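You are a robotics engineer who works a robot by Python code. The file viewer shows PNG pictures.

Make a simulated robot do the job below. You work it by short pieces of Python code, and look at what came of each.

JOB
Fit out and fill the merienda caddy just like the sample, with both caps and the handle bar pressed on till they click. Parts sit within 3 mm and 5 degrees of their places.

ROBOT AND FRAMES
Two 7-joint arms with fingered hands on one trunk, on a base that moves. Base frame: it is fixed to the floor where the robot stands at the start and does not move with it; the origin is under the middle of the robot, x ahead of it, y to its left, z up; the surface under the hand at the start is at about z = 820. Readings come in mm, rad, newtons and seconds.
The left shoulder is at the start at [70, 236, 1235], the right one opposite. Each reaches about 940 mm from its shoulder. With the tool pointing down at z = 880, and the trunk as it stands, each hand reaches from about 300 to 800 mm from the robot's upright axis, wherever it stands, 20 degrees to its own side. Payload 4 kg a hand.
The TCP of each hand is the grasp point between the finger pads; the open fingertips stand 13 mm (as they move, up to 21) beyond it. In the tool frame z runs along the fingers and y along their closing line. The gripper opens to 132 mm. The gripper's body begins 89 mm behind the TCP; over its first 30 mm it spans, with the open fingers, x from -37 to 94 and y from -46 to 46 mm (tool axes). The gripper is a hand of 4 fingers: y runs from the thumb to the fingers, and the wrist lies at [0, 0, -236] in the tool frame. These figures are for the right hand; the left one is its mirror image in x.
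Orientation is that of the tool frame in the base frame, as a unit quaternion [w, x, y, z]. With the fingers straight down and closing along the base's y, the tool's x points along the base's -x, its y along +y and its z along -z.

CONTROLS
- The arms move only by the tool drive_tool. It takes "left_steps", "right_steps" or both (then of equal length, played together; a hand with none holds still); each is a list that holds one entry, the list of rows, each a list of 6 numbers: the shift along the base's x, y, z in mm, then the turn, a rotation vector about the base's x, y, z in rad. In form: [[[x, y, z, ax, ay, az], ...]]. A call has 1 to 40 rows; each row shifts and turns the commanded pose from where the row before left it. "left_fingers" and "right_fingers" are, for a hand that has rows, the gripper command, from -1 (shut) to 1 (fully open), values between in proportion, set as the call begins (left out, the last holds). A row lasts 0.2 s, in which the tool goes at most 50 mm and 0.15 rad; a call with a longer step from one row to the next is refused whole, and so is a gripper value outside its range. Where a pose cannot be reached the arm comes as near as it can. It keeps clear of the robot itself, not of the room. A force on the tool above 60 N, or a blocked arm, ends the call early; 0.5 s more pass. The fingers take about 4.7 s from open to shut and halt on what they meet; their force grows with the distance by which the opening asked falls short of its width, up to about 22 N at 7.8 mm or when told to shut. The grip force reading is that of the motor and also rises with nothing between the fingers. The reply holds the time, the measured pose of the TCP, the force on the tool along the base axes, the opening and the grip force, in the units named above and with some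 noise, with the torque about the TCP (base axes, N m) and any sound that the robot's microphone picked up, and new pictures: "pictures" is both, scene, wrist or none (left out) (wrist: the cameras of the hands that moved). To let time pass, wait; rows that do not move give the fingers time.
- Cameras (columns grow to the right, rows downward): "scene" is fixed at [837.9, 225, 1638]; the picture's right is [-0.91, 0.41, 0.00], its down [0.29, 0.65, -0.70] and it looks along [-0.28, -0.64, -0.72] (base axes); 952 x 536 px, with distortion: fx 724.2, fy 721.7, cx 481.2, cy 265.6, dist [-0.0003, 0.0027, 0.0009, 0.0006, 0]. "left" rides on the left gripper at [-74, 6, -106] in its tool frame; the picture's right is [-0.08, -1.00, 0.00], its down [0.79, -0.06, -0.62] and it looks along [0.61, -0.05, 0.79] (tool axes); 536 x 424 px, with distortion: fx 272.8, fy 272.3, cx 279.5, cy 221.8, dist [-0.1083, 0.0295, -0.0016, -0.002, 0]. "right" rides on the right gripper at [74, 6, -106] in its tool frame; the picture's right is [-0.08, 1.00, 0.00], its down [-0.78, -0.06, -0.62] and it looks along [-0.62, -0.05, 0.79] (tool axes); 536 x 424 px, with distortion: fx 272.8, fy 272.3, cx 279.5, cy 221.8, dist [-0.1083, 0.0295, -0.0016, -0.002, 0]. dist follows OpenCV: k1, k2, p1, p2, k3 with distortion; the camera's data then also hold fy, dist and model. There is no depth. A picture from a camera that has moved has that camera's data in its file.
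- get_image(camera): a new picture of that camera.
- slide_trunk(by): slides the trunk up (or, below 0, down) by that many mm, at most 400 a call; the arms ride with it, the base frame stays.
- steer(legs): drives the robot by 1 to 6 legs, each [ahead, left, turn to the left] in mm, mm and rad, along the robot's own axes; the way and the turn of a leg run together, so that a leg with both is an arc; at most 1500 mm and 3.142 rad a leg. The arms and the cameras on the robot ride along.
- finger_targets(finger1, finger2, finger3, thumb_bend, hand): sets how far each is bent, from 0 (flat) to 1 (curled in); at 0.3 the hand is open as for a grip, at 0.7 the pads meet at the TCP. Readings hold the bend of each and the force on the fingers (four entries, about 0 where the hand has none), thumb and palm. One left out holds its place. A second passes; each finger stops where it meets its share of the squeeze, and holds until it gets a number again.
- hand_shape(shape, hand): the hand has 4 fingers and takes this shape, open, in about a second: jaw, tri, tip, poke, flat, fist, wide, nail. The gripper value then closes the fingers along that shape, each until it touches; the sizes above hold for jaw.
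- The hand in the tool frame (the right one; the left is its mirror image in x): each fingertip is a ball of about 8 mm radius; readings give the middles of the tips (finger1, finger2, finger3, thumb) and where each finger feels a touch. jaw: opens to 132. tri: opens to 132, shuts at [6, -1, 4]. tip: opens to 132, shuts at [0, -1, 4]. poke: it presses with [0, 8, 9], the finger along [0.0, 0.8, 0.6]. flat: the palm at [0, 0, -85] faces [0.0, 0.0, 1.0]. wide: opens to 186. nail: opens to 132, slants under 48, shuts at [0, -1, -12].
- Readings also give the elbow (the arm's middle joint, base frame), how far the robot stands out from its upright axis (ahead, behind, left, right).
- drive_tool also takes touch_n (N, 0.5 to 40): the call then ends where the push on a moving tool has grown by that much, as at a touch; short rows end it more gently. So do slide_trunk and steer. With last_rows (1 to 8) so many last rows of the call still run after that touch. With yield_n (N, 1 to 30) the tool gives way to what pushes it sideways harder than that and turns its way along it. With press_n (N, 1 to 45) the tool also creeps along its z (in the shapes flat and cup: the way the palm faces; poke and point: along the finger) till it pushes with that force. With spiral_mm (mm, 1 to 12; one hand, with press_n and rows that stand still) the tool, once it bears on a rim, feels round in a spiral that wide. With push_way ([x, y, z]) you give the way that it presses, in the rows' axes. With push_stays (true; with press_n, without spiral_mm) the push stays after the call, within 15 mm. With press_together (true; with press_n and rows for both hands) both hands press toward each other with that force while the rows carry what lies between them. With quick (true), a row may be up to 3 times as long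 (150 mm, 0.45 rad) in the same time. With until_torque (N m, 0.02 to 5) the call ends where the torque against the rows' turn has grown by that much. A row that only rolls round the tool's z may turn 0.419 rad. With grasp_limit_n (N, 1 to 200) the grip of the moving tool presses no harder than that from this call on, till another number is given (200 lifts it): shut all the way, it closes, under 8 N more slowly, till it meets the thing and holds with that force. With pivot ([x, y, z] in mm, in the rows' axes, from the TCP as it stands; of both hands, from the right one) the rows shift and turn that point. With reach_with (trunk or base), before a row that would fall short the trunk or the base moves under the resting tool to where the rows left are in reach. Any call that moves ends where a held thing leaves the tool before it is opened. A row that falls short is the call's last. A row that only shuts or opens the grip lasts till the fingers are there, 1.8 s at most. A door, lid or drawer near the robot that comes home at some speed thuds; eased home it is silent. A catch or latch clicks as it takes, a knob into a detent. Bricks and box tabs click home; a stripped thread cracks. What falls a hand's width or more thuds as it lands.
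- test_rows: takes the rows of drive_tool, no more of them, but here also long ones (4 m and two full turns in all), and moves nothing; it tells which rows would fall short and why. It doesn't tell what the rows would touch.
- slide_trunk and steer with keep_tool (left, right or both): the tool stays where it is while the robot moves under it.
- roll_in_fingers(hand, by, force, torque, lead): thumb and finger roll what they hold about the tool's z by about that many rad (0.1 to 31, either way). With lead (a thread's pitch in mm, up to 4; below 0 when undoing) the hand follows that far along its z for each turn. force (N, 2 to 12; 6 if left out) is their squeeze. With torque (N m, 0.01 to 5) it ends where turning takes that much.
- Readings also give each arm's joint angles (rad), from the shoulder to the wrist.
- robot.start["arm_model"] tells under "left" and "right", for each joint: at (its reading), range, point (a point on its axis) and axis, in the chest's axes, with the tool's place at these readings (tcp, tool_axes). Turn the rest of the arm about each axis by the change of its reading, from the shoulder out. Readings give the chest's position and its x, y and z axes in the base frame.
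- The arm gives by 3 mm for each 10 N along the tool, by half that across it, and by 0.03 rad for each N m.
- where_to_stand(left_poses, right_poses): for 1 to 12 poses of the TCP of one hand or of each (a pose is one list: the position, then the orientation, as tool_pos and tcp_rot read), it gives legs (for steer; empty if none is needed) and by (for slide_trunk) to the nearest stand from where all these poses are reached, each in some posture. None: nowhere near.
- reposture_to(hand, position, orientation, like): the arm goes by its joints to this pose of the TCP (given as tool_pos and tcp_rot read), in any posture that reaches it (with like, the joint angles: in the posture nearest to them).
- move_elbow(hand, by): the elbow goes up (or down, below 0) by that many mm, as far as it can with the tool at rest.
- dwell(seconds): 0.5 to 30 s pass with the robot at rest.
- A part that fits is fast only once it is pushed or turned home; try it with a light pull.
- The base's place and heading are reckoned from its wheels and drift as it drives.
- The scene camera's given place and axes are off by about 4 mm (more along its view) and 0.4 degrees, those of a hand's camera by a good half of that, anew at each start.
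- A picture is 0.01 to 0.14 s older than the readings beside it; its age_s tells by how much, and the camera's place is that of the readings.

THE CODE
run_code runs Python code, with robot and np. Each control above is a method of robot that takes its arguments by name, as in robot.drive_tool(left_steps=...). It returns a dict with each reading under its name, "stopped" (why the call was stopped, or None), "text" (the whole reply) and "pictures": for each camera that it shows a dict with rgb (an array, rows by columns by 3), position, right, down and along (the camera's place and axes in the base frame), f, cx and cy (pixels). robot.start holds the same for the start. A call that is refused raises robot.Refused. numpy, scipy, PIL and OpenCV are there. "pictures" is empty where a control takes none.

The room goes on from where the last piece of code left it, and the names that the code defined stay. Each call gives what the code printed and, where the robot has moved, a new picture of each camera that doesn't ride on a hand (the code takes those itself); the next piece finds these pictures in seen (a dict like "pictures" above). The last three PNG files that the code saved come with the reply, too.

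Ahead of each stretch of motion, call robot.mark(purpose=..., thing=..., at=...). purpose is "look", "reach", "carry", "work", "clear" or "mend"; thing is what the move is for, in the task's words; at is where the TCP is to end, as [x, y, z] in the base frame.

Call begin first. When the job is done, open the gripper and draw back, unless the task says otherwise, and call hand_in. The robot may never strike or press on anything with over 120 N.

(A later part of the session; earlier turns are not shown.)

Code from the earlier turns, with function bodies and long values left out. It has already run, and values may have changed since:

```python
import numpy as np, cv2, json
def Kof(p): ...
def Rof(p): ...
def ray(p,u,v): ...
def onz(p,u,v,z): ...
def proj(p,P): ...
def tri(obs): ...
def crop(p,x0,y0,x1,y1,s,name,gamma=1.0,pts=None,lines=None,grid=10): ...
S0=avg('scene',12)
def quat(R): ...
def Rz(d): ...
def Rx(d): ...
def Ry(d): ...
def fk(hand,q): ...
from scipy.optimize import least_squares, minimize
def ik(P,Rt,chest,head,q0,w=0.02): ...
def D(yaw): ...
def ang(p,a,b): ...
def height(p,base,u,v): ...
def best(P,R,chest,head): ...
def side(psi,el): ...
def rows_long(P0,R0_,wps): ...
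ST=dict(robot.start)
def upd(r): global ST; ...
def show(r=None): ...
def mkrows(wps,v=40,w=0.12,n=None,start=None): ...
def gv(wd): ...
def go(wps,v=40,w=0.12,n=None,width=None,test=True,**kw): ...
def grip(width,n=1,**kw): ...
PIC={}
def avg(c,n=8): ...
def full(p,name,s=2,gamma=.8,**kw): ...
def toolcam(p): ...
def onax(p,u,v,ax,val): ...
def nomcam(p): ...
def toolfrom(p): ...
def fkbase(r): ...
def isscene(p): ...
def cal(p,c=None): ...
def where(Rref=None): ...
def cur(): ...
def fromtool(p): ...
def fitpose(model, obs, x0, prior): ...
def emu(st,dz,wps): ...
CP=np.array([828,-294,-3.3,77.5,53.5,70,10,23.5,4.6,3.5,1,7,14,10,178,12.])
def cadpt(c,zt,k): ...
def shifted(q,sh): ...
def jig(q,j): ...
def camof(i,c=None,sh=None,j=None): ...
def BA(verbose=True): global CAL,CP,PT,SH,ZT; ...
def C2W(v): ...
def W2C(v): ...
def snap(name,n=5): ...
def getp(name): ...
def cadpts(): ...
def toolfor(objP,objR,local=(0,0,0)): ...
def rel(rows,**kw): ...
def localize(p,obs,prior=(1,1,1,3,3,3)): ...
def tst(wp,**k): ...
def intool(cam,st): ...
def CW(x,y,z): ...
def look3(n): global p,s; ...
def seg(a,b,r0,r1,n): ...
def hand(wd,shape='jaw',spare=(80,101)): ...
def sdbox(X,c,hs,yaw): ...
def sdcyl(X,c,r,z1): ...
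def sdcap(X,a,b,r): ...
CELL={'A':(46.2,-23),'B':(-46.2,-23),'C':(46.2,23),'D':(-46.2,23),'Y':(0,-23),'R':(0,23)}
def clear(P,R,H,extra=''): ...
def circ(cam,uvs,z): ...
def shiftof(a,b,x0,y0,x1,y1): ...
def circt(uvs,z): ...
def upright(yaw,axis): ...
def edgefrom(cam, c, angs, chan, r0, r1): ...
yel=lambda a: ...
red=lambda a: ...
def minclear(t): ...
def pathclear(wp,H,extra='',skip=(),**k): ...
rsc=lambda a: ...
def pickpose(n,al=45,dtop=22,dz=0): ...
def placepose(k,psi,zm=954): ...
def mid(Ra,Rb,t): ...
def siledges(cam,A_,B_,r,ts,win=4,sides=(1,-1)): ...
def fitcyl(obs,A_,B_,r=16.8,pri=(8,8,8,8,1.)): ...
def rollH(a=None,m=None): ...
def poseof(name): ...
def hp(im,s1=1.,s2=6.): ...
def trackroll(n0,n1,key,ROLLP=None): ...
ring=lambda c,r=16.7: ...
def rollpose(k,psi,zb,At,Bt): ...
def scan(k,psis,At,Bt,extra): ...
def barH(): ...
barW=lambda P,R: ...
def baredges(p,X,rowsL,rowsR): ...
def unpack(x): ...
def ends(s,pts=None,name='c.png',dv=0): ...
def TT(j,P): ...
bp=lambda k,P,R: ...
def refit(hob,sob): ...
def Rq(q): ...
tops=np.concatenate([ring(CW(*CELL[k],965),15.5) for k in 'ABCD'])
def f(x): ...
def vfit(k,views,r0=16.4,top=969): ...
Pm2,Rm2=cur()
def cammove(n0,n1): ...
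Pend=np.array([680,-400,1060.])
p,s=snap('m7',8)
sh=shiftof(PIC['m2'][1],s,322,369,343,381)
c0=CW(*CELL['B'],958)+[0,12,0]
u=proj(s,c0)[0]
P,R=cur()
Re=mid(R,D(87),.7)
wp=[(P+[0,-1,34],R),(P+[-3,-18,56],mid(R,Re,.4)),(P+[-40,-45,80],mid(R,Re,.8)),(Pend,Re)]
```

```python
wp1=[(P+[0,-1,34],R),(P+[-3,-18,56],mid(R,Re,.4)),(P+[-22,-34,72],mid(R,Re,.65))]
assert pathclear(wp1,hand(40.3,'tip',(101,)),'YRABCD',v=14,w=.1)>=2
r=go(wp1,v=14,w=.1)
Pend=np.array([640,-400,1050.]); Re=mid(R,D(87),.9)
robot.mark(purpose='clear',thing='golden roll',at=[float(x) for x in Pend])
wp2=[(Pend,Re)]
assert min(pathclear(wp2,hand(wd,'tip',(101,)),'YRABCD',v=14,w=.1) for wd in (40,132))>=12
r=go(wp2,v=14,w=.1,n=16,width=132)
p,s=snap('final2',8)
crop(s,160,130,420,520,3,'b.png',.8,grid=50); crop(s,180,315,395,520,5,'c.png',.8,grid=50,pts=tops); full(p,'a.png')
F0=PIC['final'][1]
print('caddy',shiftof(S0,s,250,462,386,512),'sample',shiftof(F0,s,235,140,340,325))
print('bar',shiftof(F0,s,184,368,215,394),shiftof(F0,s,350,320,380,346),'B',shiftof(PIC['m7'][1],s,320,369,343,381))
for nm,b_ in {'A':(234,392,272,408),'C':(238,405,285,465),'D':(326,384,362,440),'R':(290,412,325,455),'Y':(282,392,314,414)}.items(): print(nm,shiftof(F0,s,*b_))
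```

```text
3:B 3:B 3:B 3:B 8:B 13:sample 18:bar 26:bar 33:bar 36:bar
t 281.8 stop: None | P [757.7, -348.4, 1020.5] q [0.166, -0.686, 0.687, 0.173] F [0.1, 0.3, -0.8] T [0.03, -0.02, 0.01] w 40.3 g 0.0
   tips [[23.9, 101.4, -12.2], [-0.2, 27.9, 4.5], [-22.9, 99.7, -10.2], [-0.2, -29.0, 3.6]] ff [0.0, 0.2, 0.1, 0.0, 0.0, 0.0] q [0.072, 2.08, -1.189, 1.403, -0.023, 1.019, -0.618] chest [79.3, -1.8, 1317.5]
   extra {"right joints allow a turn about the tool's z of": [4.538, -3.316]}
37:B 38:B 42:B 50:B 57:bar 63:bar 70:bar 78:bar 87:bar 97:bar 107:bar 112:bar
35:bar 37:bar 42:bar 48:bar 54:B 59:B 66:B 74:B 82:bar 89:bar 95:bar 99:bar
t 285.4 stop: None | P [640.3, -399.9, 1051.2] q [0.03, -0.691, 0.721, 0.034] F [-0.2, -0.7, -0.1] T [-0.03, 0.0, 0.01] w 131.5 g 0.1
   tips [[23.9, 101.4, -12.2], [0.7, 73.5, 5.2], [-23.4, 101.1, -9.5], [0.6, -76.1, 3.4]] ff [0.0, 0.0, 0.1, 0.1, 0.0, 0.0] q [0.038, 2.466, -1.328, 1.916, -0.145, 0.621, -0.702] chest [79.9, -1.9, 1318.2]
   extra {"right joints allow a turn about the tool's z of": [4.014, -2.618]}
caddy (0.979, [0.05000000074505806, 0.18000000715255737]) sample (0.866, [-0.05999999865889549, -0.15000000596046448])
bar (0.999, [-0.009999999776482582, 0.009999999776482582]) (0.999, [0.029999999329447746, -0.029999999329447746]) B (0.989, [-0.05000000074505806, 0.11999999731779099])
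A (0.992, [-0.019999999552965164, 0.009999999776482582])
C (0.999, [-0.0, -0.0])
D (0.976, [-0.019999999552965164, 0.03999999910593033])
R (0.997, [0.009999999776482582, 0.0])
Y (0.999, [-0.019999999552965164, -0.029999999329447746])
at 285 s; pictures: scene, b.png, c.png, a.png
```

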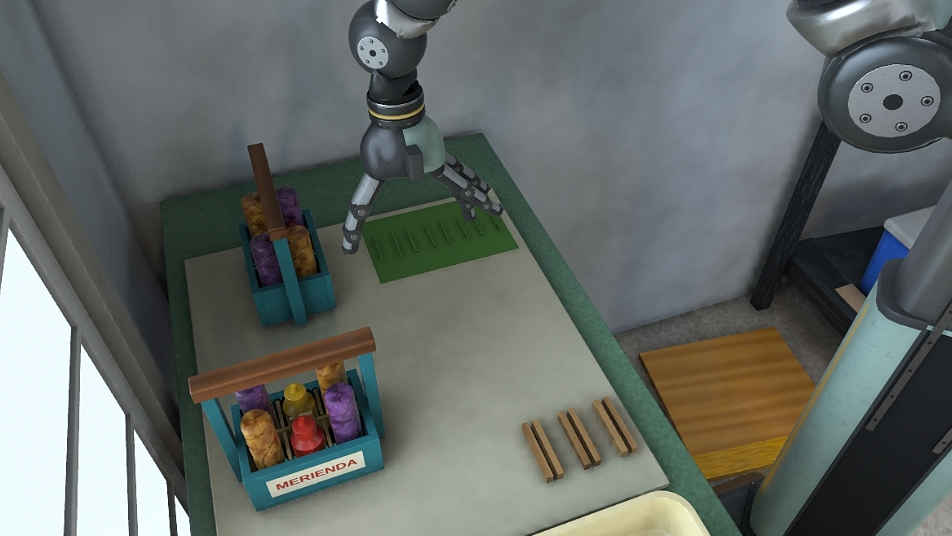

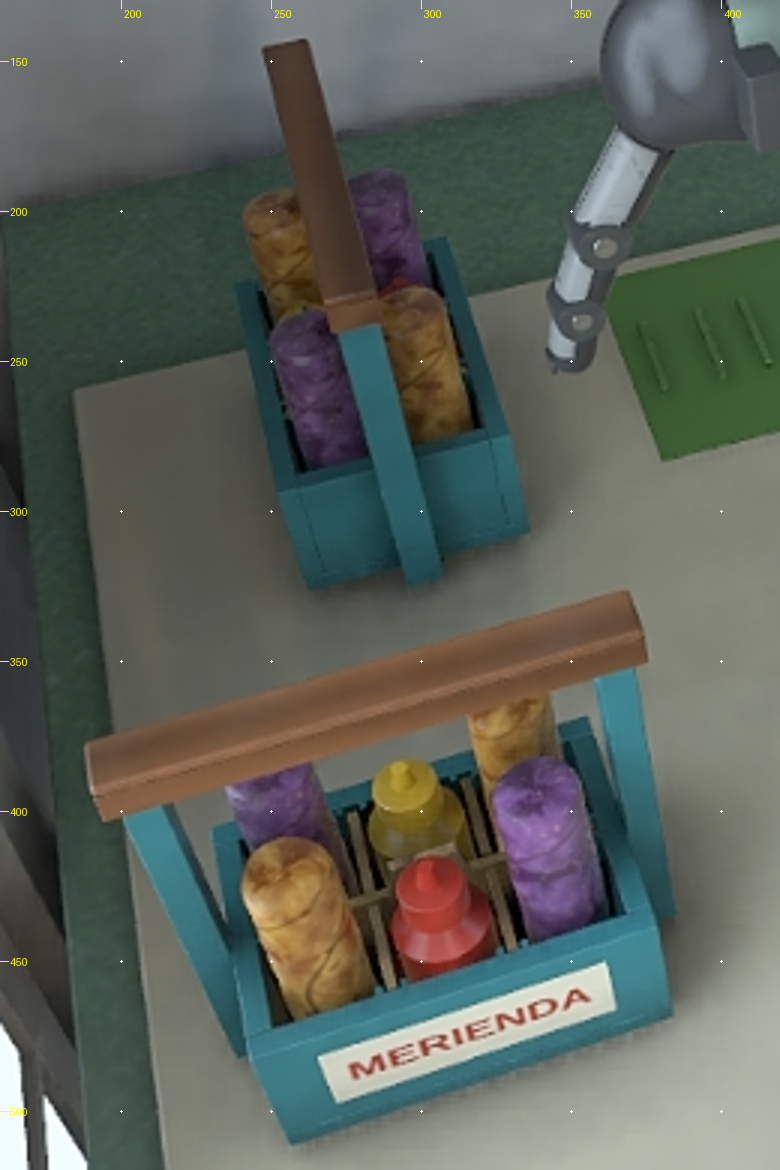

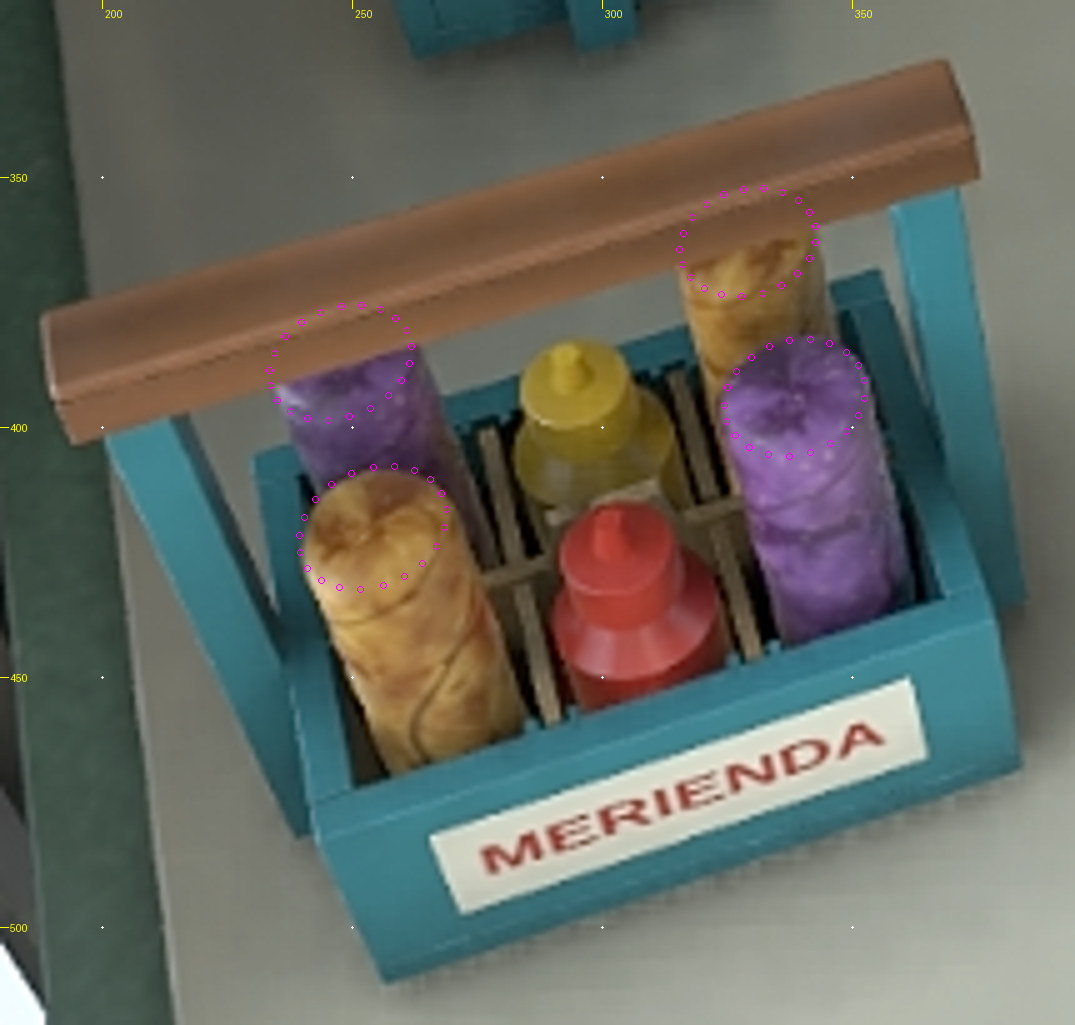

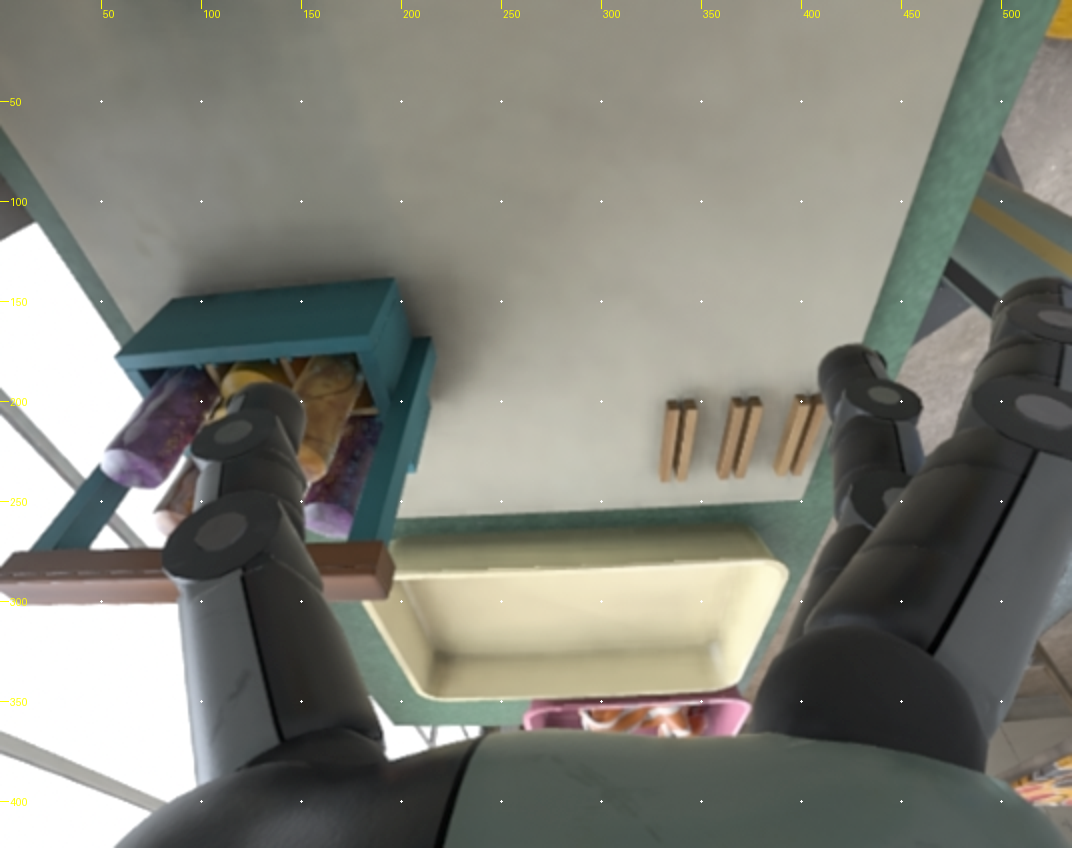

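Request:
hand_in()

```text
Handed in.
```

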